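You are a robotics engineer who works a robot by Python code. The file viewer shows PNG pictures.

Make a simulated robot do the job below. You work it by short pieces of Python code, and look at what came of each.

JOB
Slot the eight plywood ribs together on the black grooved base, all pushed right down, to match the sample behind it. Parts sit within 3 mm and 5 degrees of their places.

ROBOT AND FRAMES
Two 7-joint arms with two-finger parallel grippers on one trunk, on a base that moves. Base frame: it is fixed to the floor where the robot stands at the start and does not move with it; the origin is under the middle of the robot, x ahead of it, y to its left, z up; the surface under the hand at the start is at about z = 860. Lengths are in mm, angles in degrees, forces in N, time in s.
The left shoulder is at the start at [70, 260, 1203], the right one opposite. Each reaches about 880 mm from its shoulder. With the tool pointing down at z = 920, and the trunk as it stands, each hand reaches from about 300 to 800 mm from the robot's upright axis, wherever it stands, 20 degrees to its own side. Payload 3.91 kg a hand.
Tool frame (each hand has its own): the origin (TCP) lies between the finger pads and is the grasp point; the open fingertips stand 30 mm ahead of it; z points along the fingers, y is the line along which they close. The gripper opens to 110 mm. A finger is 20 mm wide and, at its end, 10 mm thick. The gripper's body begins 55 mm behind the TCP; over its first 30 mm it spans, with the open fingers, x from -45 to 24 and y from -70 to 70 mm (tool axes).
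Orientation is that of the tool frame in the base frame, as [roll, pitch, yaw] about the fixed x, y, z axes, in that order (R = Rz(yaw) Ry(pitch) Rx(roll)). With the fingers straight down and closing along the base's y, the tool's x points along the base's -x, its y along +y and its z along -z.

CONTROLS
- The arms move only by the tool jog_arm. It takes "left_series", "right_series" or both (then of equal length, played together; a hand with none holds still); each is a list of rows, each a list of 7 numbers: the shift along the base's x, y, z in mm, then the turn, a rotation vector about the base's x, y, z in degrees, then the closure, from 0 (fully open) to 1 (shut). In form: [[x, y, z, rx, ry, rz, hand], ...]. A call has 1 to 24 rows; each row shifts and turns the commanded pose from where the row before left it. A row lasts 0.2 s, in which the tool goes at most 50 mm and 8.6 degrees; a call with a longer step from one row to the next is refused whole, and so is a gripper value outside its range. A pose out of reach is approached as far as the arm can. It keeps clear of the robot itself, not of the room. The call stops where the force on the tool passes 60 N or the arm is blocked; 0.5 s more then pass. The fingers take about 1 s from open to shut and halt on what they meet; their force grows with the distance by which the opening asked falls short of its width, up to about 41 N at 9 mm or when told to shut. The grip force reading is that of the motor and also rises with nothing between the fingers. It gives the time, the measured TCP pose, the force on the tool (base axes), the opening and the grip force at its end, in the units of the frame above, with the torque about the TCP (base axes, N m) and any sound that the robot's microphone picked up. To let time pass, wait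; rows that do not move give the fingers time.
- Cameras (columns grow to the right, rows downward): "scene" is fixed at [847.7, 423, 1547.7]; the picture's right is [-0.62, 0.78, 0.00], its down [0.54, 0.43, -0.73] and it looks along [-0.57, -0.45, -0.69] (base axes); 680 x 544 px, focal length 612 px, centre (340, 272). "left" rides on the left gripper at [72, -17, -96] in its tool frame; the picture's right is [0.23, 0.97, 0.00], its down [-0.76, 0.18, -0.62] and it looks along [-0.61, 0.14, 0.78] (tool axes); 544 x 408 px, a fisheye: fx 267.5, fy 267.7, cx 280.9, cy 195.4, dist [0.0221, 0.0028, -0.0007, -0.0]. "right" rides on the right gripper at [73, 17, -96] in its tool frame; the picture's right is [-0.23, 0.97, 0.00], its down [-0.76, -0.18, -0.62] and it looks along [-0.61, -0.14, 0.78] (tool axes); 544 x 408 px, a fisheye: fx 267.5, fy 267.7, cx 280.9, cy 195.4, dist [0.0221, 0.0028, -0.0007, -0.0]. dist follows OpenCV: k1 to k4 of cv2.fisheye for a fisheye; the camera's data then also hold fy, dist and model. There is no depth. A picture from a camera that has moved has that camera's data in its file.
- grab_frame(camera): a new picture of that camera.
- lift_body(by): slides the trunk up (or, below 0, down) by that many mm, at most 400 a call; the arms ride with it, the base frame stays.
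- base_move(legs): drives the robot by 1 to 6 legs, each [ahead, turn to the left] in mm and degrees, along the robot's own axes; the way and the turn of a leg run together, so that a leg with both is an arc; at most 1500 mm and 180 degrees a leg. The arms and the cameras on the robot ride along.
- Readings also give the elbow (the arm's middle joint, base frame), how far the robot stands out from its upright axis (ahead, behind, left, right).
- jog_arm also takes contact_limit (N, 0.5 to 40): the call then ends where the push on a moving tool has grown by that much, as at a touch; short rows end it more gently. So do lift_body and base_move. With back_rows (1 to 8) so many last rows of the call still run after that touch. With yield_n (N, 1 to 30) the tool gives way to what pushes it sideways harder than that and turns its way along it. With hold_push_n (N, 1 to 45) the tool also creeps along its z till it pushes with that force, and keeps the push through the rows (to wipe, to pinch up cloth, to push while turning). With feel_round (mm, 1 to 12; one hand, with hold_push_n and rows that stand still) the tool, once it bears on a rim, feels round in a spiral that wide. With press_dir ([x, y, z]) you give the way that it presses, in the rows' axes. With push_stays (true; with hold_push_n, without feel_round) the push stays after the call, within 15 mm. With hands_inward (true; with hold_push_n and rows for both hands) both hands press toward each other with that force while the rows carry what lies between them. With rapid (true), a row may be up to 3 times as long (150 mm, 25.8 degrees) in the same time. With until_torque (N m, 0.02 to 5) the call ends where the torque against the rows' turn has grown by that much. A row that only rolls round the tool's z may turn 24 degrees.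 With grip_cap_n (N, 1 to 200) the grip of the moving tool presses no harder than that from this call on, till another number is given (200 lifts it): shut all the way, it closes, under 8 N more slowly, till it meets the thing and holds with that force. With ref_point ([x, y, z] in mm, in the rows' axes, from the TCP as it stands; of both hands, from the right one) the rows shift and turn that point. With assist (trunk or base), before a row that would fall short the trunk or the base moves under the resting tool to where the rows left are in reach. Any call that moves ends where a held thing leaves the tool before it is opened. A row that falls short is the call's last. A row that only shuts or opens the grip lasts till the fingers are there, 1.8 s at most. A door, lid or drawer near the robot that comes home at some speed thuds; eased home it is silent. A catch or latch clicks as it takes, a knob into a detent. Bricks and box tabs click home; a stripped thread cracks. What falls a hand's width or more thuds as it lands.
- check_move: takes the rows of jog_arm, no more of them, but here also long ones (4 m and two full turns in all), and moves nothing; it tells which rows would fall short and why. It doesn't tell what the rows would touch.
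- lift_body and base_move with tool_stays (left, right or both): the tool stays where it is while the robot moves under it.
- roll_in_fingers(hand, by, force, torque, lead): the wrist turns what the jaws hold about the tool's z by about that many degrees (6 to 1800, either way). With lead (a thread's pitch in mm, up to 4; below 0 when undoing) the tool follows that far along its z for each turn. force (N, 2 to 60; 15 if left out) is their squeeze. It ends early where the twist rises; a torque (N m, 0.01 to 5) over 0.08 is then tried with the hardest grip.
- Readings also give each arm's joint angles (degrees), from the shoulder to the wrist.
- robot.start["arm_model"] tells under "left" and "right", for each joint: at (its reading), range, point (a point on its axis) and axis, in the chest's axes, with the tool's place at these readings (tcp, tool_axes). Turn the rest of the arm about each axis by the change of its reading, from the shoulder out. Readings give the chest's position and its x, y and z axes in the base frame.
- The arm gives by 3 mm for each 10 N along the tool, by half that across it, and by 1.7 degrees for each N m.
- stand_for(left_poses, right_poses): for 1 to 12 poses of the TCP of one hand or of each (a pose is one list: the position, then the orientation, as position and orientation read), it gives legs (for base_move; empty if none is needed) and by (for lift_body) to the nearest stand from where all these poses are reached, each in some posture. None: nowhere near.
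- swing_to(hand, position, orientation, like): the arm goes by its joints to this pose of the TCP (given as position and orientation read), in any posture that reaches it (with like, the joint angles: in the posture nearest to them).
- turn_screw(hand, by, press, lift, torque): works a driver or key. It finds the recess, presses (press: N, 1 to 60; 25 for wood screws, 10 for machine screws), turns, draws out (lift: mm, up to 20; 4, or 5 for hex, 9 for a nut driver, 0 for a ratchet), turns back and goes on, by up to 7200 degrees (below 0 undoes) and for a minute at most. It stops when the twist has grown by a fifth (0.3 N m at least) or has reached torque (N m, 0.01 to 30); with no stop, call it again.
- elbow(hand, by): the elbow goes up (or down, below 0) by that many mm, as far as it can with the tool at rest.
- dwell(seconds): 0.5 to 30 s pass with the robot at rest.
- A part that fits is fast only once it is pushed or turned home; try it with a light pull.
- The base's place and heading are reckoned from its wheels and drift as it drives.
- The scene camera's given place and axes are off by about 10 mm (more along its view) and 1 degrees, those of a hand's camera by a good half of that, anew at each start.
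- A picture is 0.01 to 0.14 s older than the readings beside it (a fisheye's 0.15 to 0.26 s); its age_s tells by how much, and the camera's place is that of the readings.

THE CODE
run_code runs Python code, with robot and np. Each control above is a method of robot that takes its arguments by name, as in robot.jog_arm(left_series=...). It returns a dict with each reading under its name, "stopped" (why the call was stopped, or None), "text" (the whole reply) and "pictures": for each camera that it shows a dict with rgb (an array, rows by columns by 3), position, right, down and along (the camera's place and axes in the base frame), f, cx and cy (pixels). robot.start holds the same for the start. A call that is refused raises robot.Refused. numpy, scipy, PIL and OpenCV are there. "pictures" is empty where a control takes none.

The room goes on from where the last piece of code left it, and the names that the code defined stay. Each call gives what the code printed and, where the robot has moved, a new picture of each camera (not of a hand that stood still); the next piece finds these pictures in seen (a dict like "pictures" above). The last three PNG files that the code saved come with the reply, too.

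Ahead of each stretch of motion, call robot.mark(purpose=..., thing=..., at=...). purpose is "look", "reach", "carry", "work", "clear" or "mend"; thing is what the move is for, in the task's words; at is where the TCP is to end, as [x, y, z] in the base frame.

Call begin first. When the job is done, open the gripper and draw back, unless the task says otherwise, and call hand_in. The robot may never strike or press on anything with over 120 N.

Request:
begin()

```text
The code runs in /workdir/runs/start0.
time_s: 0.0
left_position: [399.6, 218.6, 1083.7]
left_orientation: [-179.8, 0.1, -179.8]
left_wrist_force: [0.1, 0.0, 0.3]
left_wrist_torque: [0.01, 0.02, 0.01]
left_grip_width: 109.9
left_finger_force: 0.0
left_joint angles: [118.0, 35.8, -93.9, 132.5, -83.6, 25.1, -172.5]
left_elbow: [358.3, 455.8, 1355.7]
right_position: [356.7, -151.9, 1105.8]
right_orientation: [179.9, 0.1, -179.9]
right_wrist_force: [0.5, -0.3, 0.7]
right_wrist_torque: [0.04, 0.0, -0.01]
right_grip_width: 109.8
right_finger_force: 0.0
right_joint angles: [120.7, 25.6, -87.3, 137.5, -79.0, 30.2, -154.5]
right_elbow: [374.2, -396.2, 1388.2]
trunk travel left (down, up): [-713.0, 227.0]
robot x, y, heading: [4.2, -3.0, 0.1]
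stands out: [454.0, 284.0, 522.0, 462.0]
chest position: [-0.2, 0.4, 1202.7]
chest axes: [[1.0, 0.0, -0.0002], [0.0, 1.0, 0.0], [0.0002, 0.0, 1.0]]
at 0 s; pictures: scene, right, left
```

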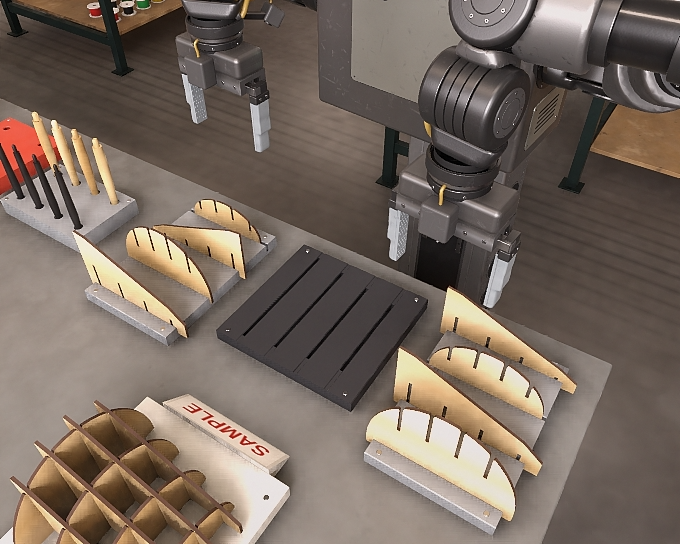

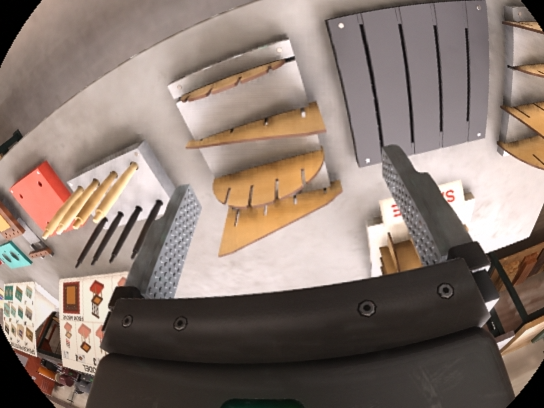

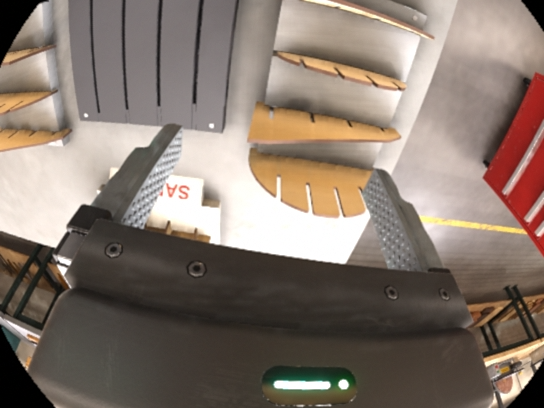

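```python
import cv2, numpy as np
from PIL import Image
S=robot.start
print(S.keys())
for k,p in S['pictures'].items():
    print(k,{a:b for a,b in p.items() if a!='rgb'})
    Image.fromarray(p['rgb']).save(f'raw0_{k}.png')
print(S['arm_model'])
def up(p,name,box=None,s=2):
    im=Image.fromarray(p['rgb'] if isinstance(p,dict) else p)
    if box: im=im.crop(box)
    im=im.resize((int(im.width*s),int(im.height*s)),Image.BICUBIC); im.save(name)
for k in S['pictures']: up(S['pictures'][k],f'u_{k}.png',s=2.5)
```

```text
dict_keys(['stopped', 'text', 'time_s', 'left_position', 'left_orientation', 'left_wrist_force', 'left_wrist_torque', 'left_grip_width', 'left_finger_force', 'left_joint angles', 'left_elbow', 'right_position', 'right_orientation', 'right_wrist_force', 'right_wrist_torque', 'right_grip_width', 'right_finger_force', 'right_joint angles', 'right_elbow', 'trunk travel left (down, up)', 'robot x, y, heading', 'stands out', 'chest position', 'chest axes', 'pictures', 'arm_model'])
scene {'position': array([ 847.7,  423. , 1547.7]), 'right': array([-0.6208,  0.7839,  0.    ]), 'down': array([ 0.5374,  0.4256, -0.728 ]), 'along': array([-0.5707, -0.452 , -0.6855]), 'f': 611.8, 'cx': 340.0, 'cy': 272.0, 'age_s': 0.041}
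right {'position': array([ 283.6, -135.8, 1202.3]), 'right': array([0.2258, 0.9742, 0.0015]), 'down': array([ 0.761 , -0.1774,  0.624 ]), 'along': array([ 0.6081, -0.1397, -0.7814]), 'f': 267.5, 'cx': 280.9, 'cy': 195.4, 'fy': 267.7, 'dist': array([ 0.0221,  0.0028, -0.0007, -0.    ]), 'model': 'fisheye', 'age_s': 0.176}
left {'position': array([ 328. ,  201.2, 1178.7]), 'right': array([-0.2307,  0.973 , -0.0024]), 'down': array([0.7596, 0.1816, 0.6246]), 'along': array([ 0.6082,  0.1422, -0.781 ]), 'f': 267.5, 'cx': 280.9, 'cy': 195.4, 'fy': 267.7, 'dist': array([ 0.0221,  0.0028, -0.0007, -0.    ]), 'model': 'fisheye', 'age_s': 0.239}
{'left': {'at': [118.02, 35.76, -93.88, 132.45, -83.65, 25.13, -172.46], 'range': [[-66.0, 170.0], [-23.0, 147.0], [-147.0, 147.0], [2.0, 144.0], [-84.0, 84.0], [-115.0, 115.0], [-172.0, 172.0]], 'point': [[69.8, 187.7, 0.1], [69.8, 260.1, 0.1], [151.1, 326.4, 43.4], [357.8, 456.1, 151.0], [367.0, 222.4, 141.2], [399.7, 218.1, 71.0], [399.8, 218.1, 16.0]], 'axis': [[0.0, -1.0, 0.0], [-0.4699, 0.0, 0.8827], [-0.7163, -0.5844, -0.3813], [0.4339, 0.055, -0.8993], [-0.8974, 0.1153, -0.4259], [0.1278, 0.9918, -0.0007], [-0.0013, 0.0009, 1.0]], 'slides': [False, False, False, False, False, False, False], 'tcp': [400.0, 218.0, -119.0], 'tool_axes': [[-1.0, -0.0035, -0.0013], [-0.0035, 1.0, -0.0009], [0.0013, -0.0009, -1.0]]}, 'right': {'at': [120.71, 25.61, -87.3, 137.51, -79.03, 30.15, -154.45], 'range': [[-66.0, 170.0], [-23.0, 147.0], [-147.0, 147.0], [2.0, 144.0], [-84.0, 84.0], [-115.0, 115.0], [-172.0, 172.0]], 'point': [[69.8, -187.8, 0.1], [69.8, -260.2, 0.1], [157.8, -309.3, 52.4], [373.9, -395.8, 182.5], [319.9, -169.1, 160.2], [355.1, -152.2, 93.2], [355.1, -152.1, 38.2]], 'axis': [[0.0, -1.0, 0.0], [0.5108, 0.0, -0.8597], [0.7752, -0.4323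, 0.4606], [-0.5278, -0.0425, 0.8483], [0.7796, 0.3721, 0.5037], [-0.4314, 0.9022, 0.0011], [0.001, 0.0017, -1.0]], 'slides': [False, False, False, False, False, False, False], 'tcp': [355.2, -151.9, -96.8], 'tool_axes': [[-1.0, -0.0001, -0.001], [-0.0001, 1.0, 0.0017], [0.001, 0.0017, -1.0]]}}
at 0 s; pictures: u_scene.png, u_right.png, u_left.png
```

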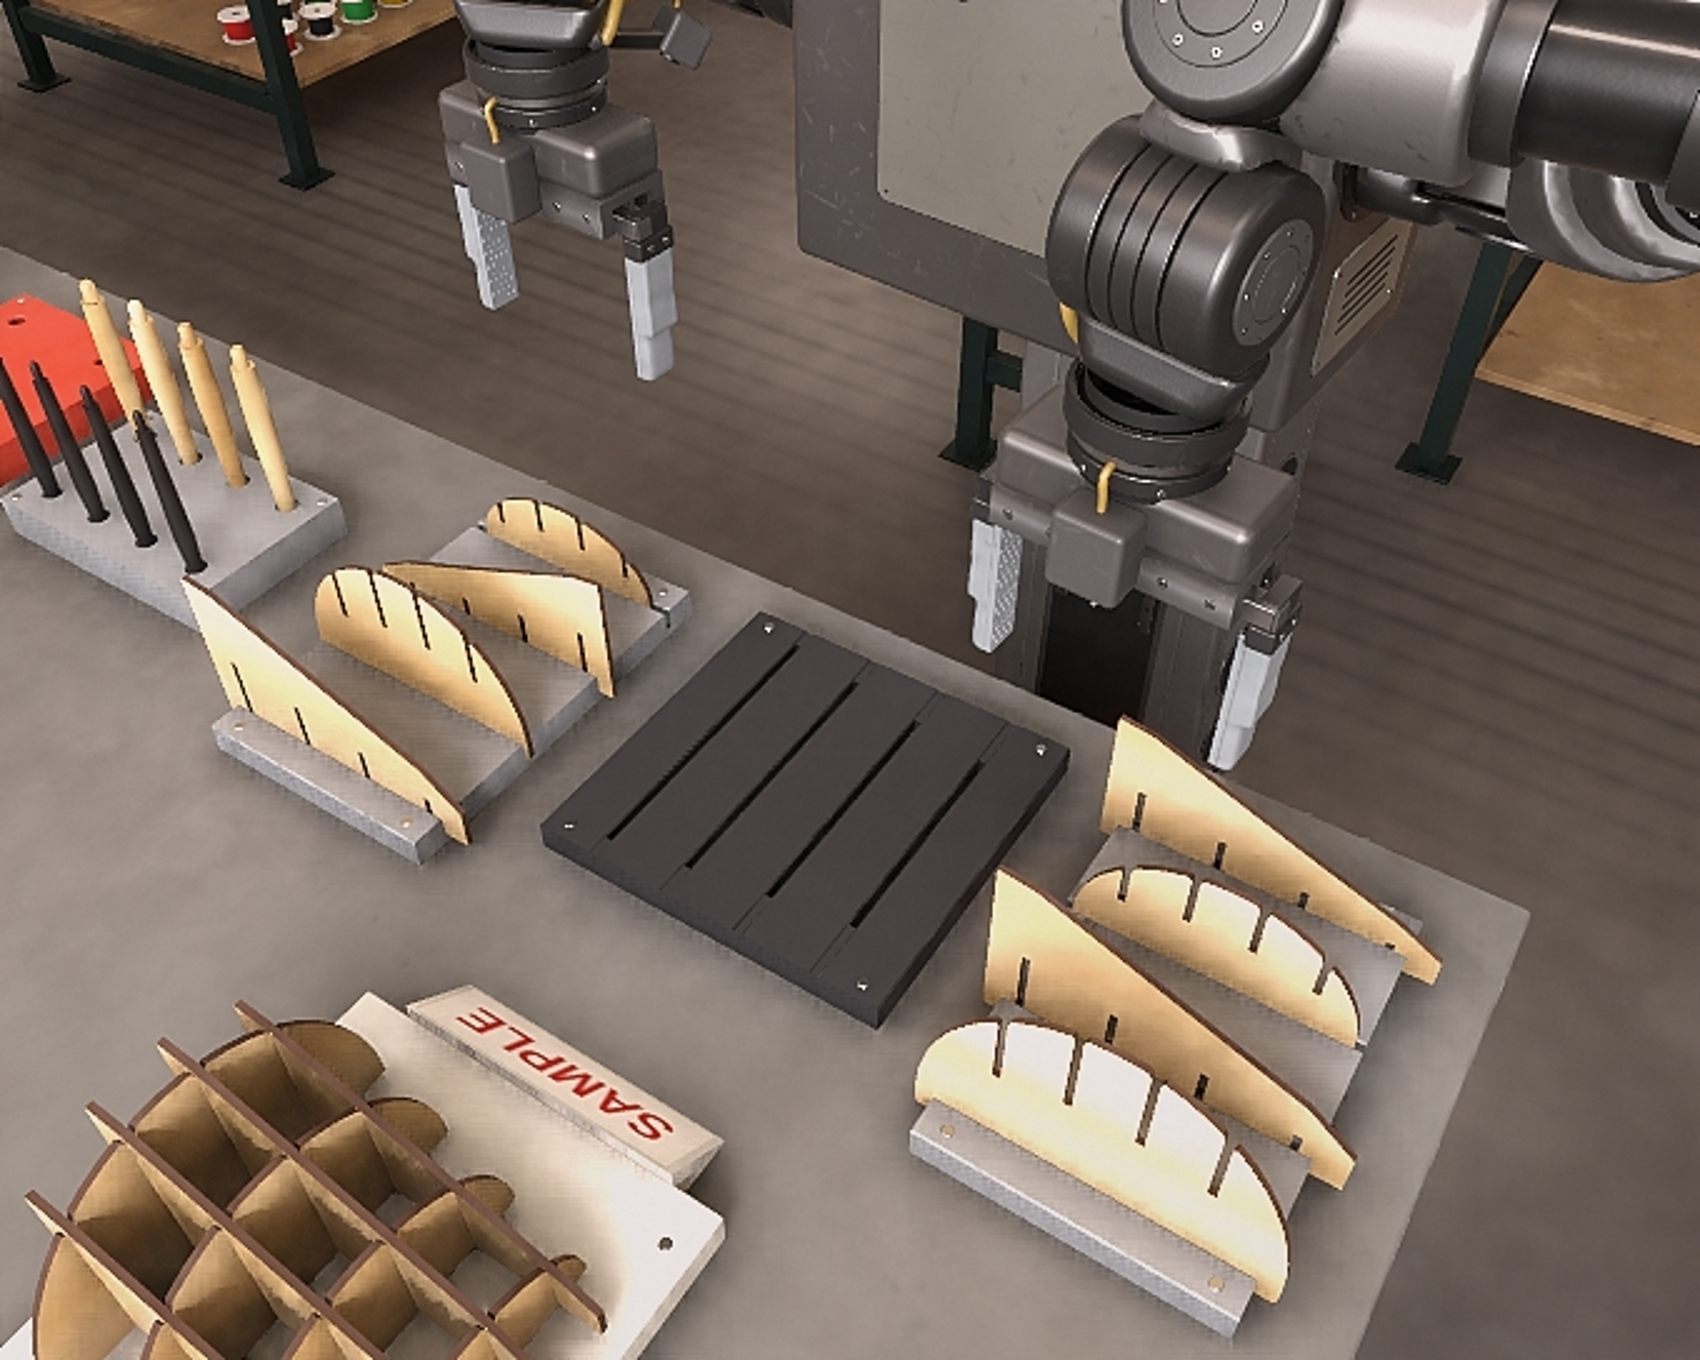

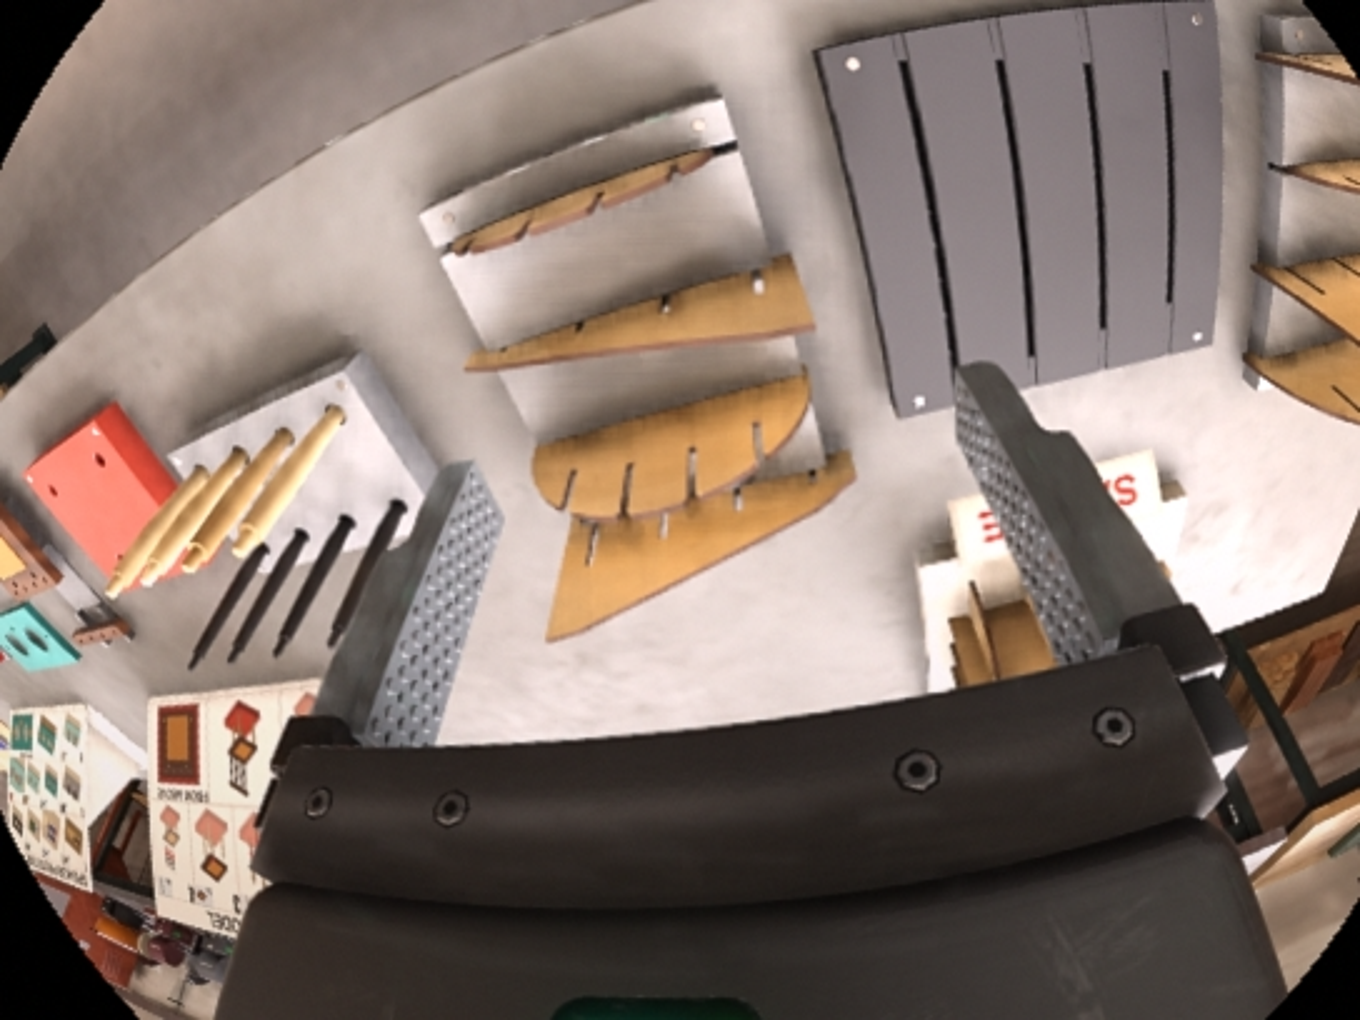

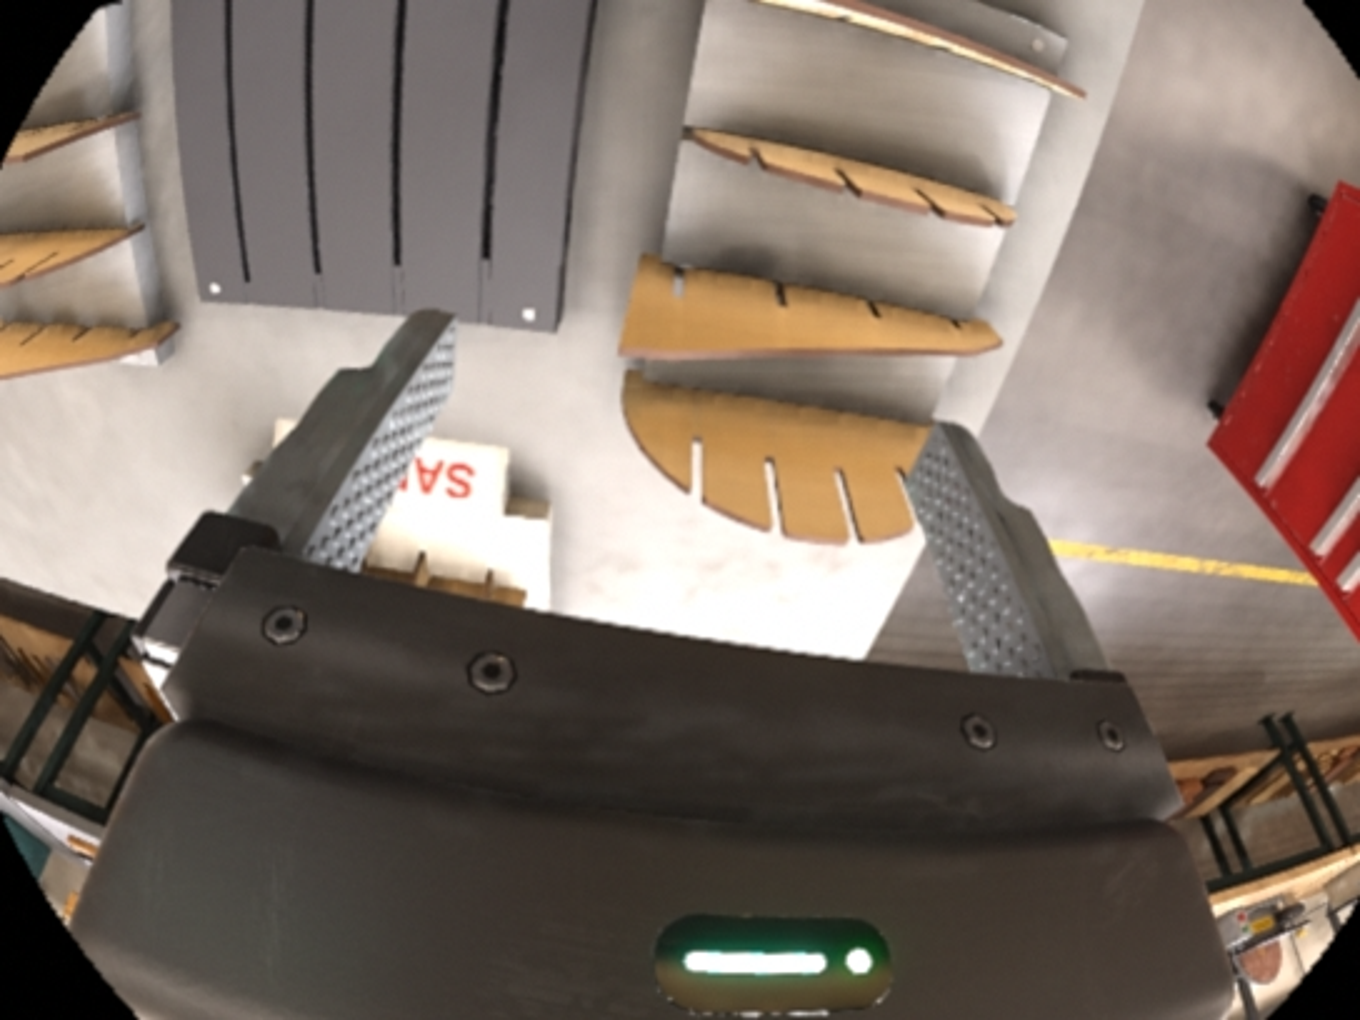

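```python
from scipy.spatial.transform import Rotation as Rot
from scipy.optimize import least_squares
def avg(cam,n=8):
    fr=[robot.grab_frame(camera=cam) for i in range(n)]
    p=dict(fr[-1]['pictures'][cam])
    p['f32']=np.mean([f['pictures'][cam]['rgb'].astype(np.float32) for f in fr],0)
    p['rgb']=np.clip(p['f32']+.5,0,255).astype(np.uint8)
    p['rd']={k:v for k,v in fr[-1].items() if k not in('pictures',)}
    return p
P0={c:avg(c,10) for c in ['scene','left','right']}
print(P0['left']['rd'])
up(P0['scene'],'a.png',(0,370,320,544),5)
up(P0['scene'],'b.png',(60,180,290,360),7)
up(P0['scene'],'c.png',(350,270,600,544),5)
```

```text
{'stopped': None, 'text': 'taken', 'taken': ''}
at 0 s; pictures: a.png, b.png, c.png
```

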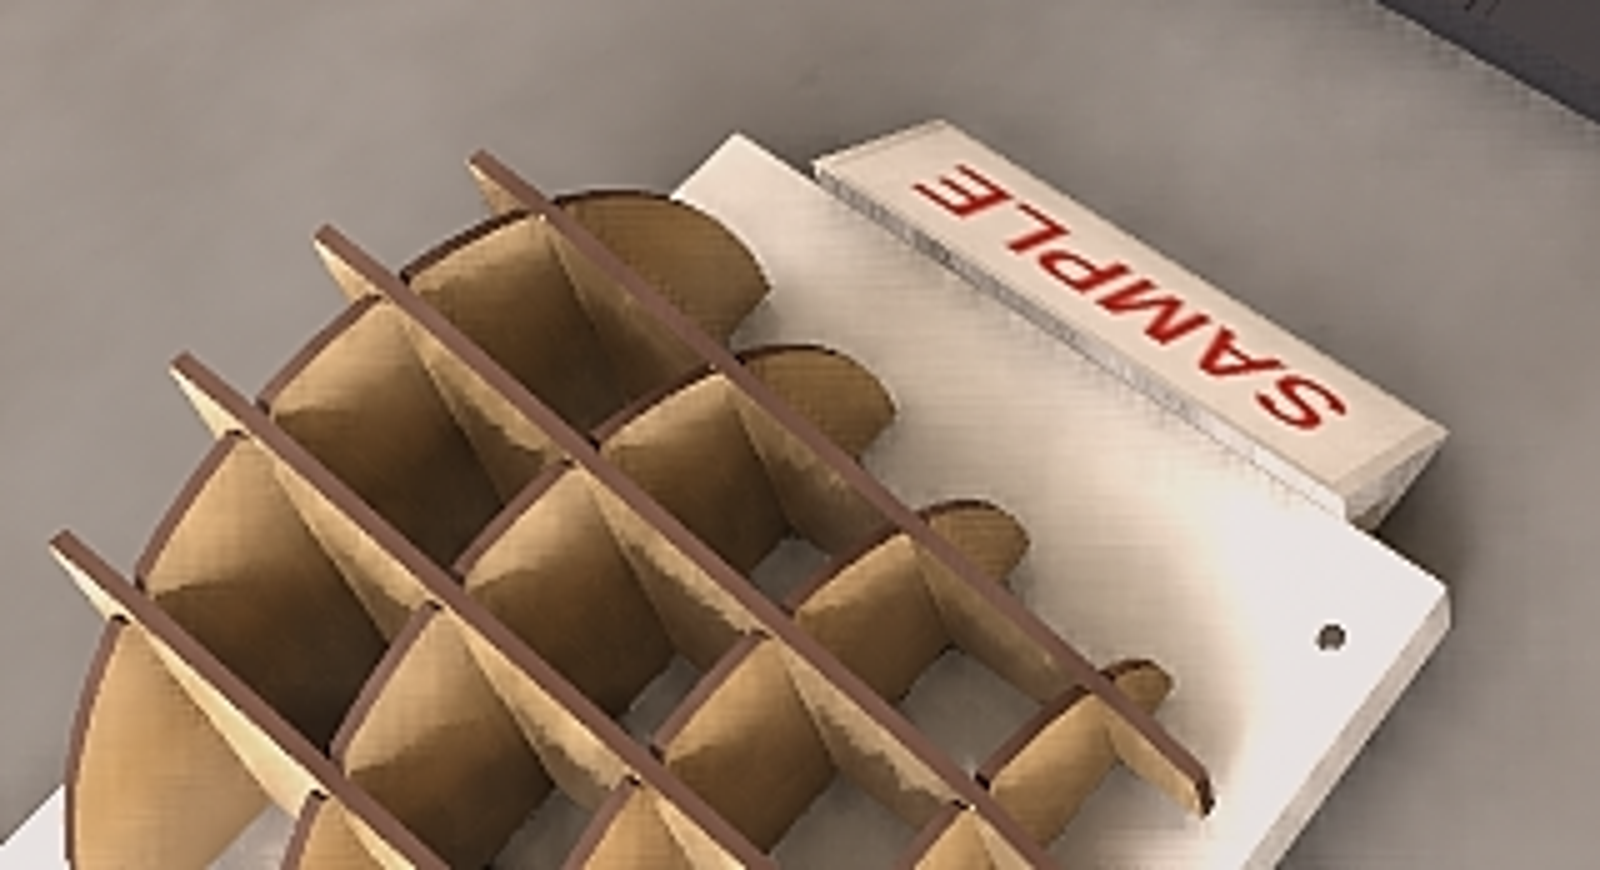

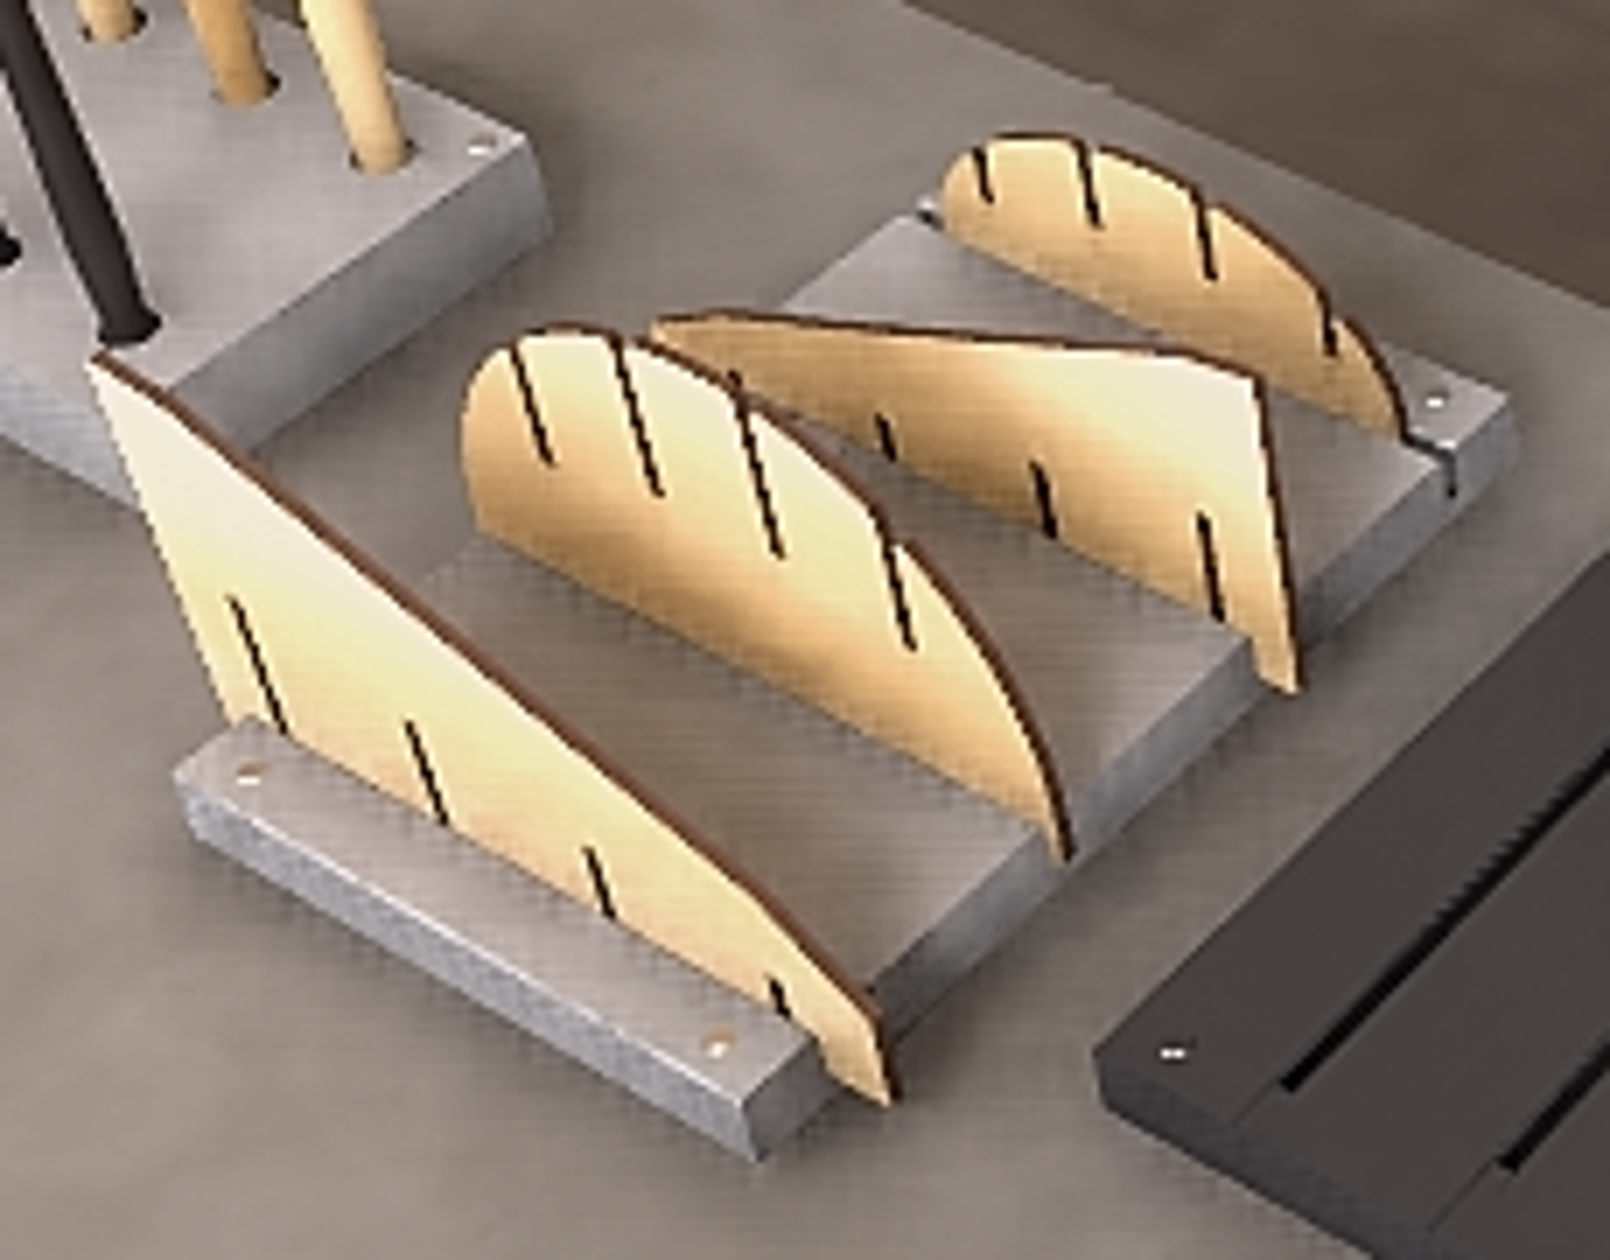

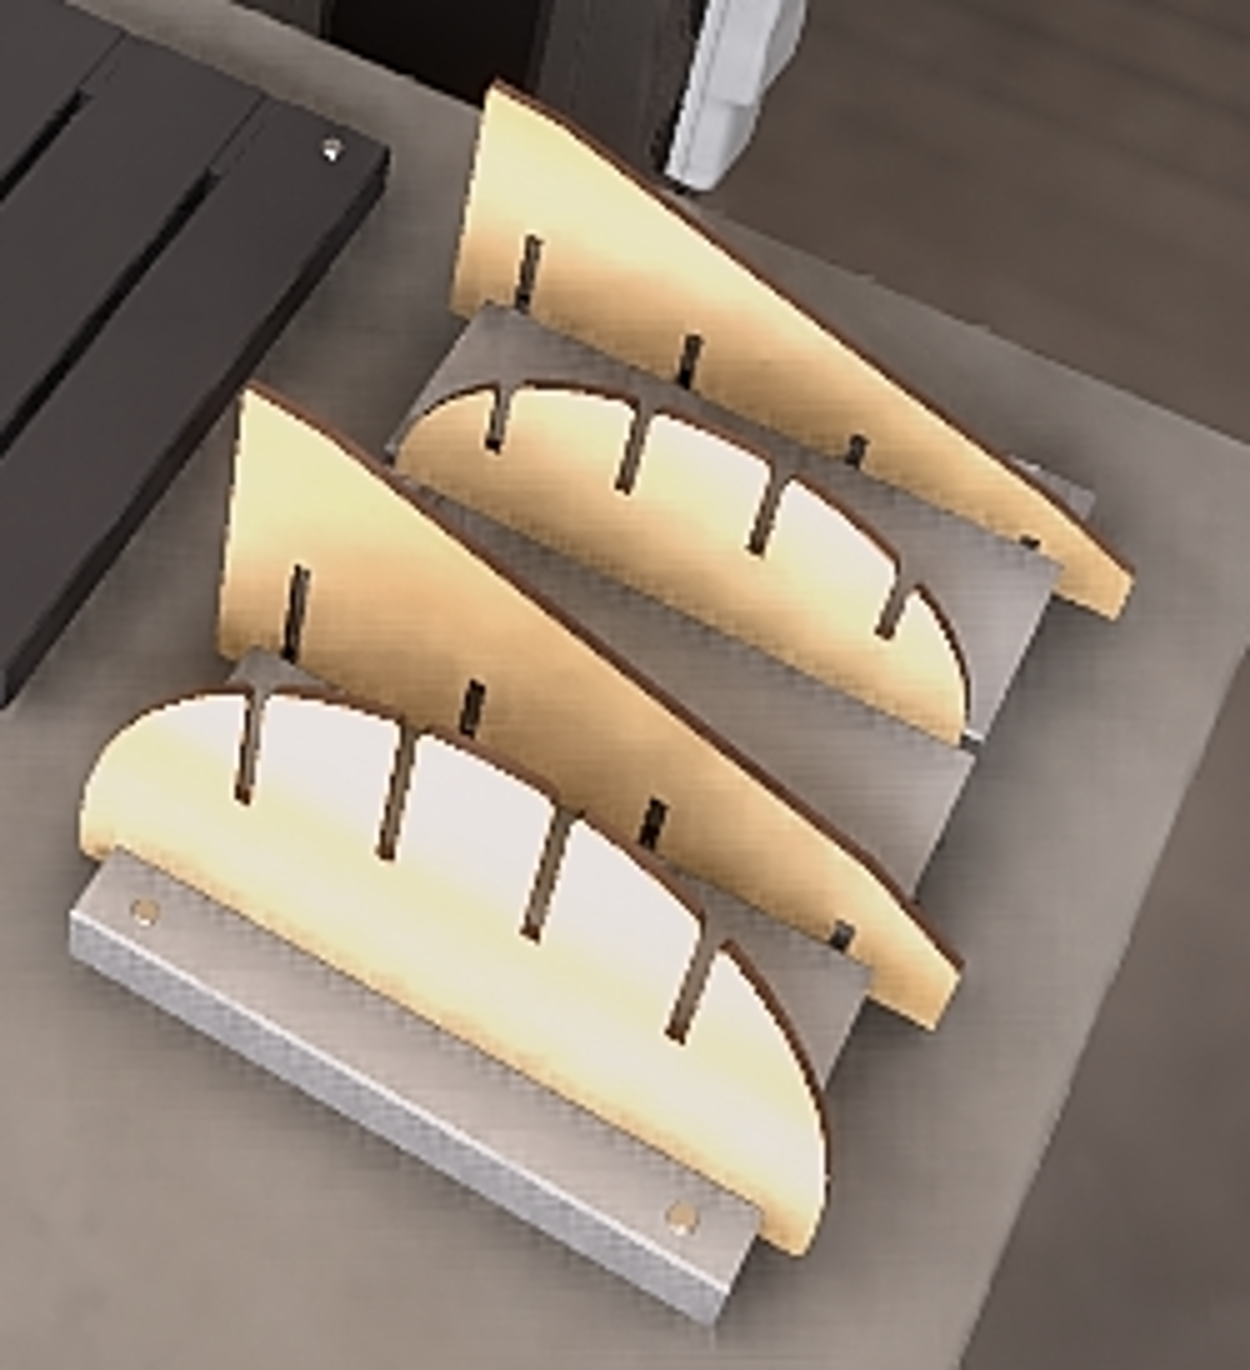

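```python
def mkcam(p):
    R=np.array([p['right'],p['down'],p['along']],float).T
    U,_,Vt=np.linalg.svd(R); R=U@Vt
    return dict(R=R,t=np.array(p['position'],float),f=p['f'],fy=p.get('fy',p['f']),cx=p['cx'],cy=p['cy'],dist=p.get('dist',None),img=p.get('f32',p['rgb'].astype(np.float32)))
def proj(c,P):
    P=np.asarray(P,float); q=(P-c['t'])@c['R']
    if c['dist'] is None:
        return np.stack([c['cx']+c['f']*q[...,0]/q[...,2],c['cy']+c['fy']*q[...,1]/q[...,2]],-1)
    r=np.hypot(q[...,0],q[...,1])+1e-12; th=np.arctan2(r,q[...,2]); k=c['dist']
    td=th*(1+k[0]*th**2+k[1]*th**4+k[2]*th**6+k[3]*th**8)
    return np.stack([c['cx']+c['f']*td*q[...,0]/r,c['cy']+c['fy']*td*q[...,1]/r],-1)
def ray(c,uv):
    uv=np.asarray(uv,float); x=(uv[...,0]-c['cx'])/c['f']; y=(uv[...,1]-c['cy'])/c['fy']
    if c['dist'] is None: d=np.stack([x,y,np.ones_like(x)],-1)
    else:
        td=np.hypot(x,y)+1e-12; th=td.copy(); k=c['dist']
        for i in range(12): th=td/(1+k[0]*th**2+k[1]*th**4+k[2]*th**6+k[3]*th**8)
        d=np.stack([np.sin(th)*x/td,np.sin(th)*y/td,np.cos(th)],-1)
    d=d@c['R'].T; return d/np.linalg.norm(d,axis=-1,keepdims=True)
def onplane(c,uv,p0,n=(0,0,1)):
    if np.isscalar(p0): p0=(0,0,p0)
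    d=ray(c,uv); n=np.array(n,float); s=((np.array(p0)-c['t'])@n)/(d@n); return c['t']+d*np.asarray(s)[...,None]
def tri(obs):
    A=np.zeros((3,3));b=np.zeros(3)
    for c,uv in obs:
        d=ray(c,uv);M=np.eye(3)-np.outer(d,d);A+=M;b+=M@c['t']
    X=np.linalg.solve(A,b); return X,[np.round(proj(c,X)-uv,2) for c,uv in obs]
def samp(c,P,interp=cv2.INTER_CUBIC):
    uv=proj(c,P).astype(np.float32)-0.5
    return cv2.remap(c['img'],uv[...,0],uv[...,1],interp)
def rect(c,o,eu,ev,ur,vr,s):
    us=np.arange(ur[0],ur[1],1/s)+.5/s; vs=np.arange(vr[0],vr[1],1/s)+.5/s
    U,V=np.meshgrid(us,vs); P=np.array(o,float)+U[...,None]*np.array(eu,float)+V[...,None]*np.array(ev,float)
    return samp(c,P)
def sv(a,name): Image.fromarray(np.clip(a,0,255).astype(np.uint8)).save(name)
C0={k:mkcam(P0[k]) for k in P0}
np.set_printoptions(precision=2,suppress=True,linewidth=160)
sc,L,R_=C0['scene'],C0['left'],C0['right']
k=1/2.5
ob={'b_nr':[(sc,(769,627)),(R_,(853,64))],'b_nl':[(sc,(1041,749)),(R_,(1197,19))],
'b_fr':[(sc,(569,825)),(R_,(920,402)),(L,(215,288))],'b_fl':[(sc,(862,985)),(R_,(1198,337)),(L,(529,314))],
'r1':[(sc,(663,593)),(R_,(699,125))]}
for n,o in ob.items():
    print(n,*tri([(c,np.array(uv)*k) for c,uv in o]))
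up(P0['scene'],'a.png',(205,235,440,420),6)
up(P0['right'],'b.png',(310,0,544,180),6)
up(P0['left'],'c.png',(0,0,260,160),6)
```

```text
b_nr [306.77 -74.41 903.52] [array([-1.54,  0.23]), array([ 1.33, -1.82])]
b_nl [288.8  115.13 893.69] [array([-5.09,  2.6 ]), array([ 4.16, -4.48])]
b_fr [493.87 -55.24 880.22] [array([3.95, 6.45]), array([ 0.39, -3.95]), array([-8.67,  4.26])]
b_fl [477.99 138.75 882.52] [array([0.36, 4.59]), array([ 3.3, -4.5]), array([-7.74,  2.68])]
r1 [ 323.19 -146.54  905.4 ] [array([0.66, 0.03]), array([-0.57,  0.8 ])]
at 0 s; pictures: a.png, b.png, c.png
```

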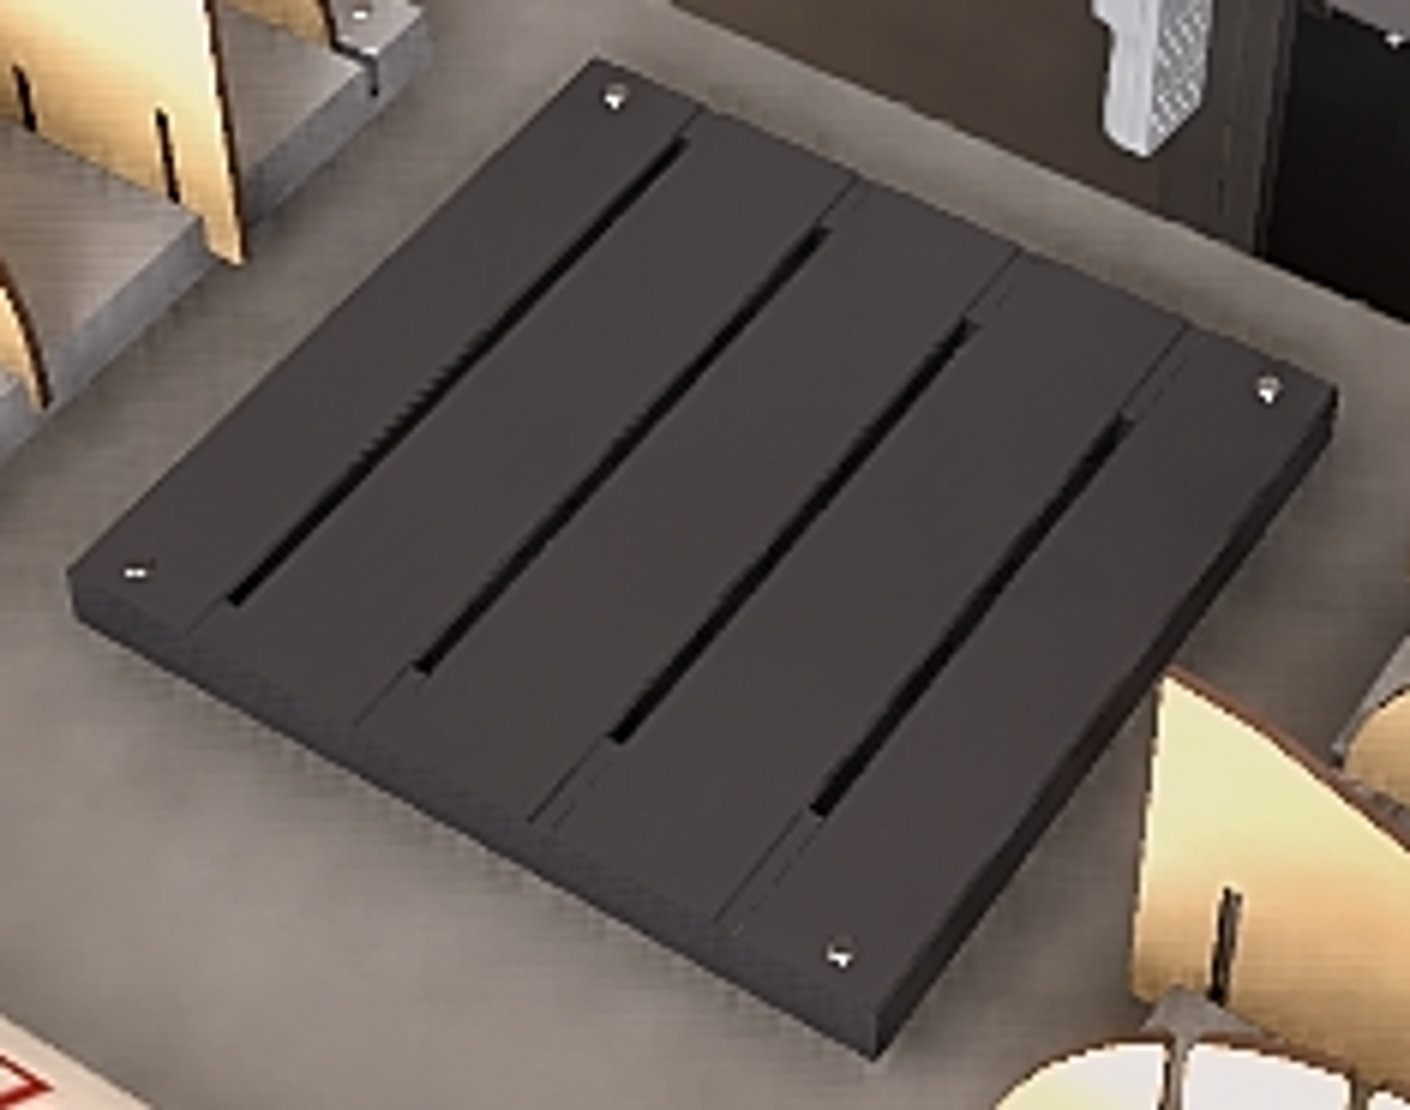

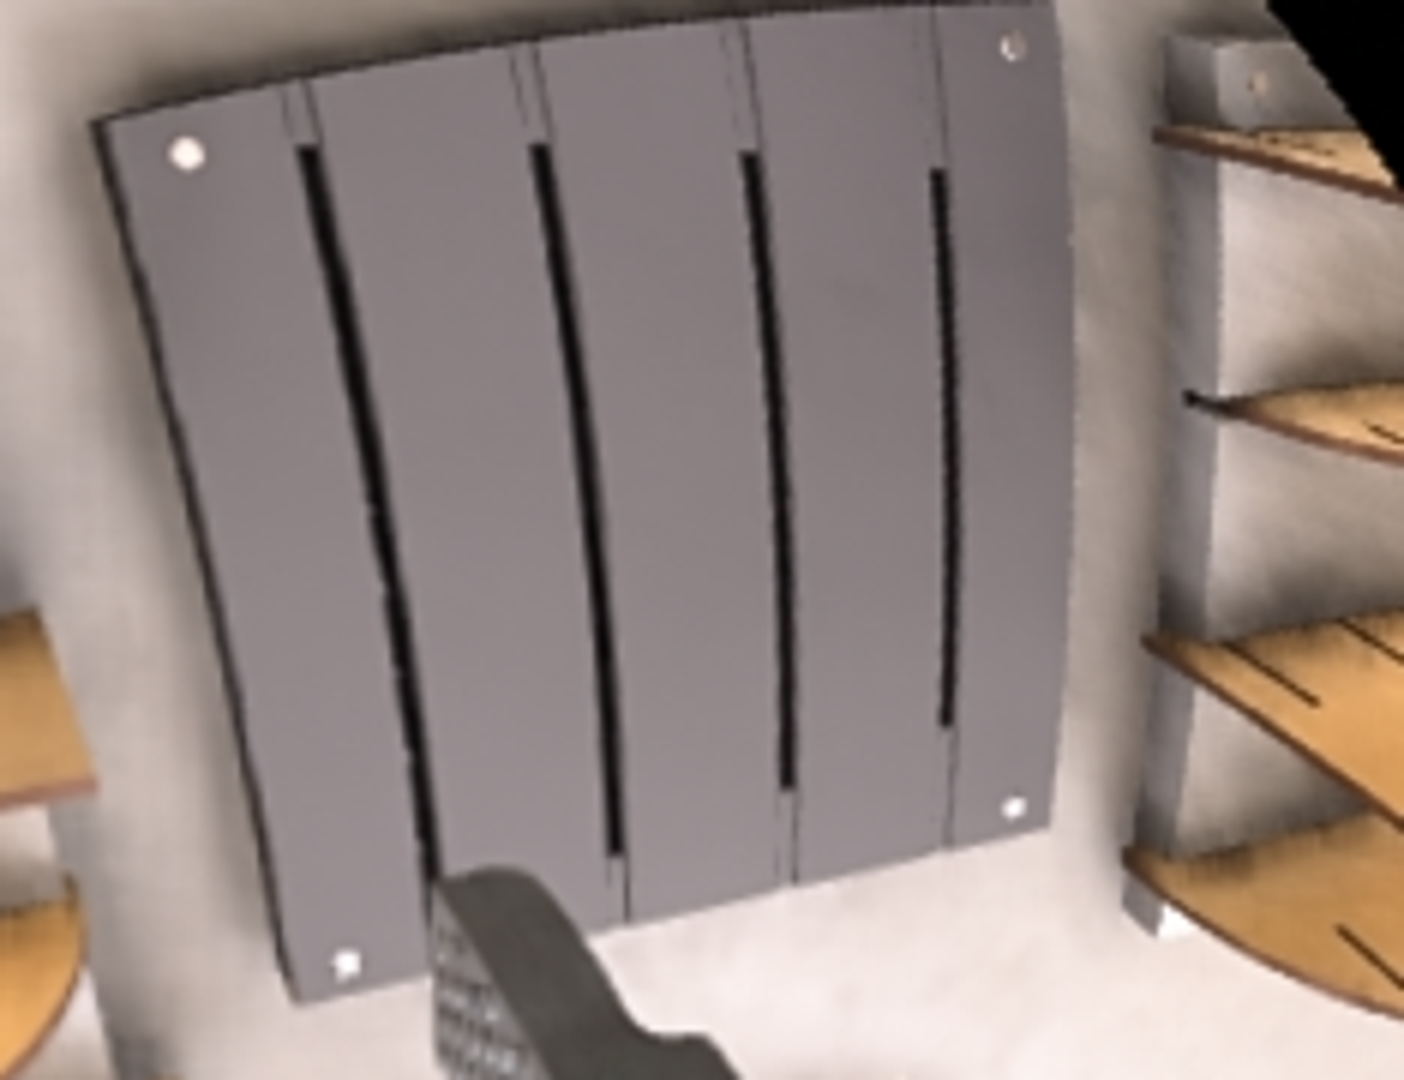

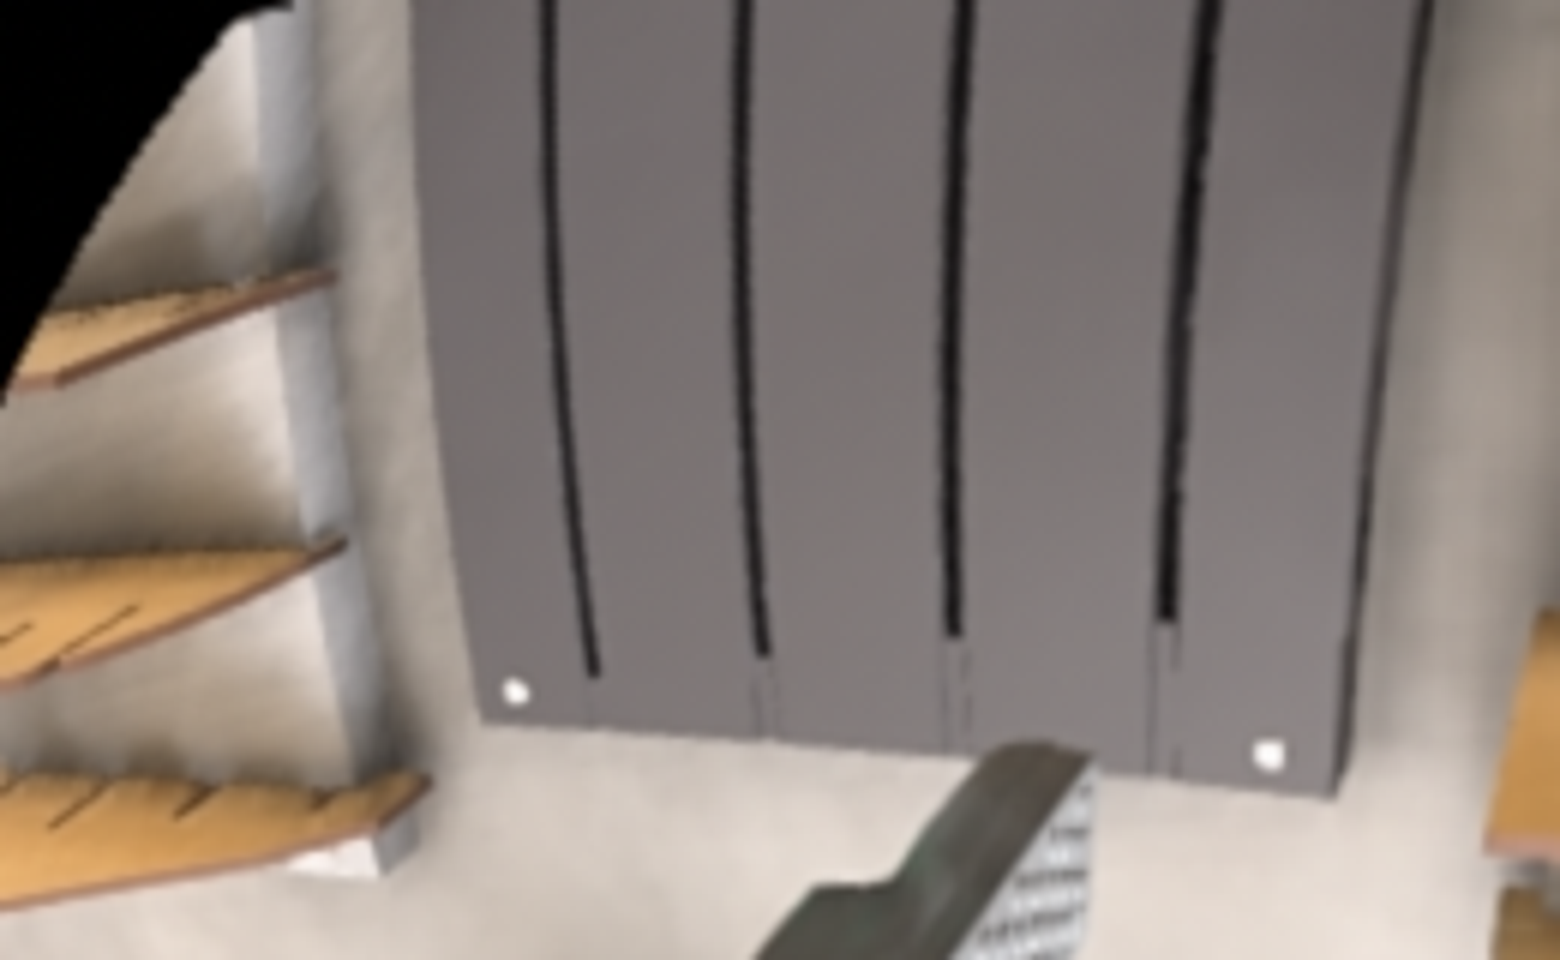

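```python
from PIL import ImageDraw
def T_of(rd,h):
    return Rot.from_euler('xyz',rd[h+'_orientation'],degrees=True).as_matrix(),np.array(rd[h+'_position'],float)
def zoom(c,box,s,pts=None,lines=None,grid=10,gamma=1.0):
    a=np.clip(c['img'],0,255)
    if gamma!=1: a=255*(a/255)**gamma
    im=Image.fromarray(a.astype(np.uint8)).crop(box); im=im.resize((int(im.width*s),int(im.height*s)),Image.BICUBIC)
    d=ImageDraw.Draw(im); f=lambda uv:((uv[0]-box[0])*s,(uv[1]-box[1])*s)
    if grid:
        for u in range(-(-box[0]//grid)*grid,box[2],grid): d.line([f((u,box[1])),(f((u,0))[0],6)],fill='cyan'); d.text((f((u,0))[0]+2,6),str(u),fill='cyan')
        for v in range(-(-box[1]//grid)*grid,box[3],grid): d.line([f((box[0],v)),(6,f((0,v))[1])],fill='cyan'); d.text((8,f((0,v))[1]-4),str(v),fill='cyan')
    if pts is not None:
        for P in pts:
            x,y=f(proj(c,P) if len(P)==3 else P); d.ellipse([x-2,y-2,x+2,y+2],outline='red')
    if lines is not None:
        for ln in lines:
            ln=np.array(ln,float); Q=np.concatenate([np.linspace(ln[i],ln[i+1],8) for i in range(len(ln)-1)])
            d.line([f(q) for q in proj(c,Q)],fill=(0,255,0),width=1)
    return im
def hcat(ims,name):
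    W=sum(i.width for i in ims);H=max(i.height for i in ims);o=Image.new('RGB',(W,H));x=0
    for i in ims:o.paste(i,(x,0));x+=i.width
    if name:o.save(name)
    return o
def vcat(ims,name):
    W=max(i.width for i in ims);H=sum(i.height for i in ims);o=Image.new('RGB',(W,H));x=0
    for i in ims:o.paste(i,(0,x));x+=i.height
    if name:o.save(name)
    return o
def fingers(R,t,w):
    out=[]
    for s in(1,-1):
        a=s*w/2;b=s*(w/2+10)
        out.append([t+R@np.array(p) for p in [(10,a,-30),(10,a,30),(-10,a,30),(-10,a,-30)]])
        out.append([t+R@np.array(p) for p in [(10,a,30),(10,b,30),(-10,b,30),(-10,a,30)]])
    return out
fl=fingers(*T_of(S,'left'),109.9);fr=fingers(*T_of(S,'right'),109.8)
hcat([zoom(sc,(170,60,290,170),6,lines=fr),zoom(sc,(375,190,530,320),6,lines=fl)],'a.png')
hcat([zoom(L,(90,110,200,240),7,lines=fl),zoom(L,(345,155,455,285),7,lines=fl)],'b.png')
hcat([zoom(R_,(110,170,220,310),7,lines=fr),zoom(R_,(370,135,480,275),7,lines=fr)],'c.png')
```

```text
at 0 s; pictures: a.png, b.png, c.png
```

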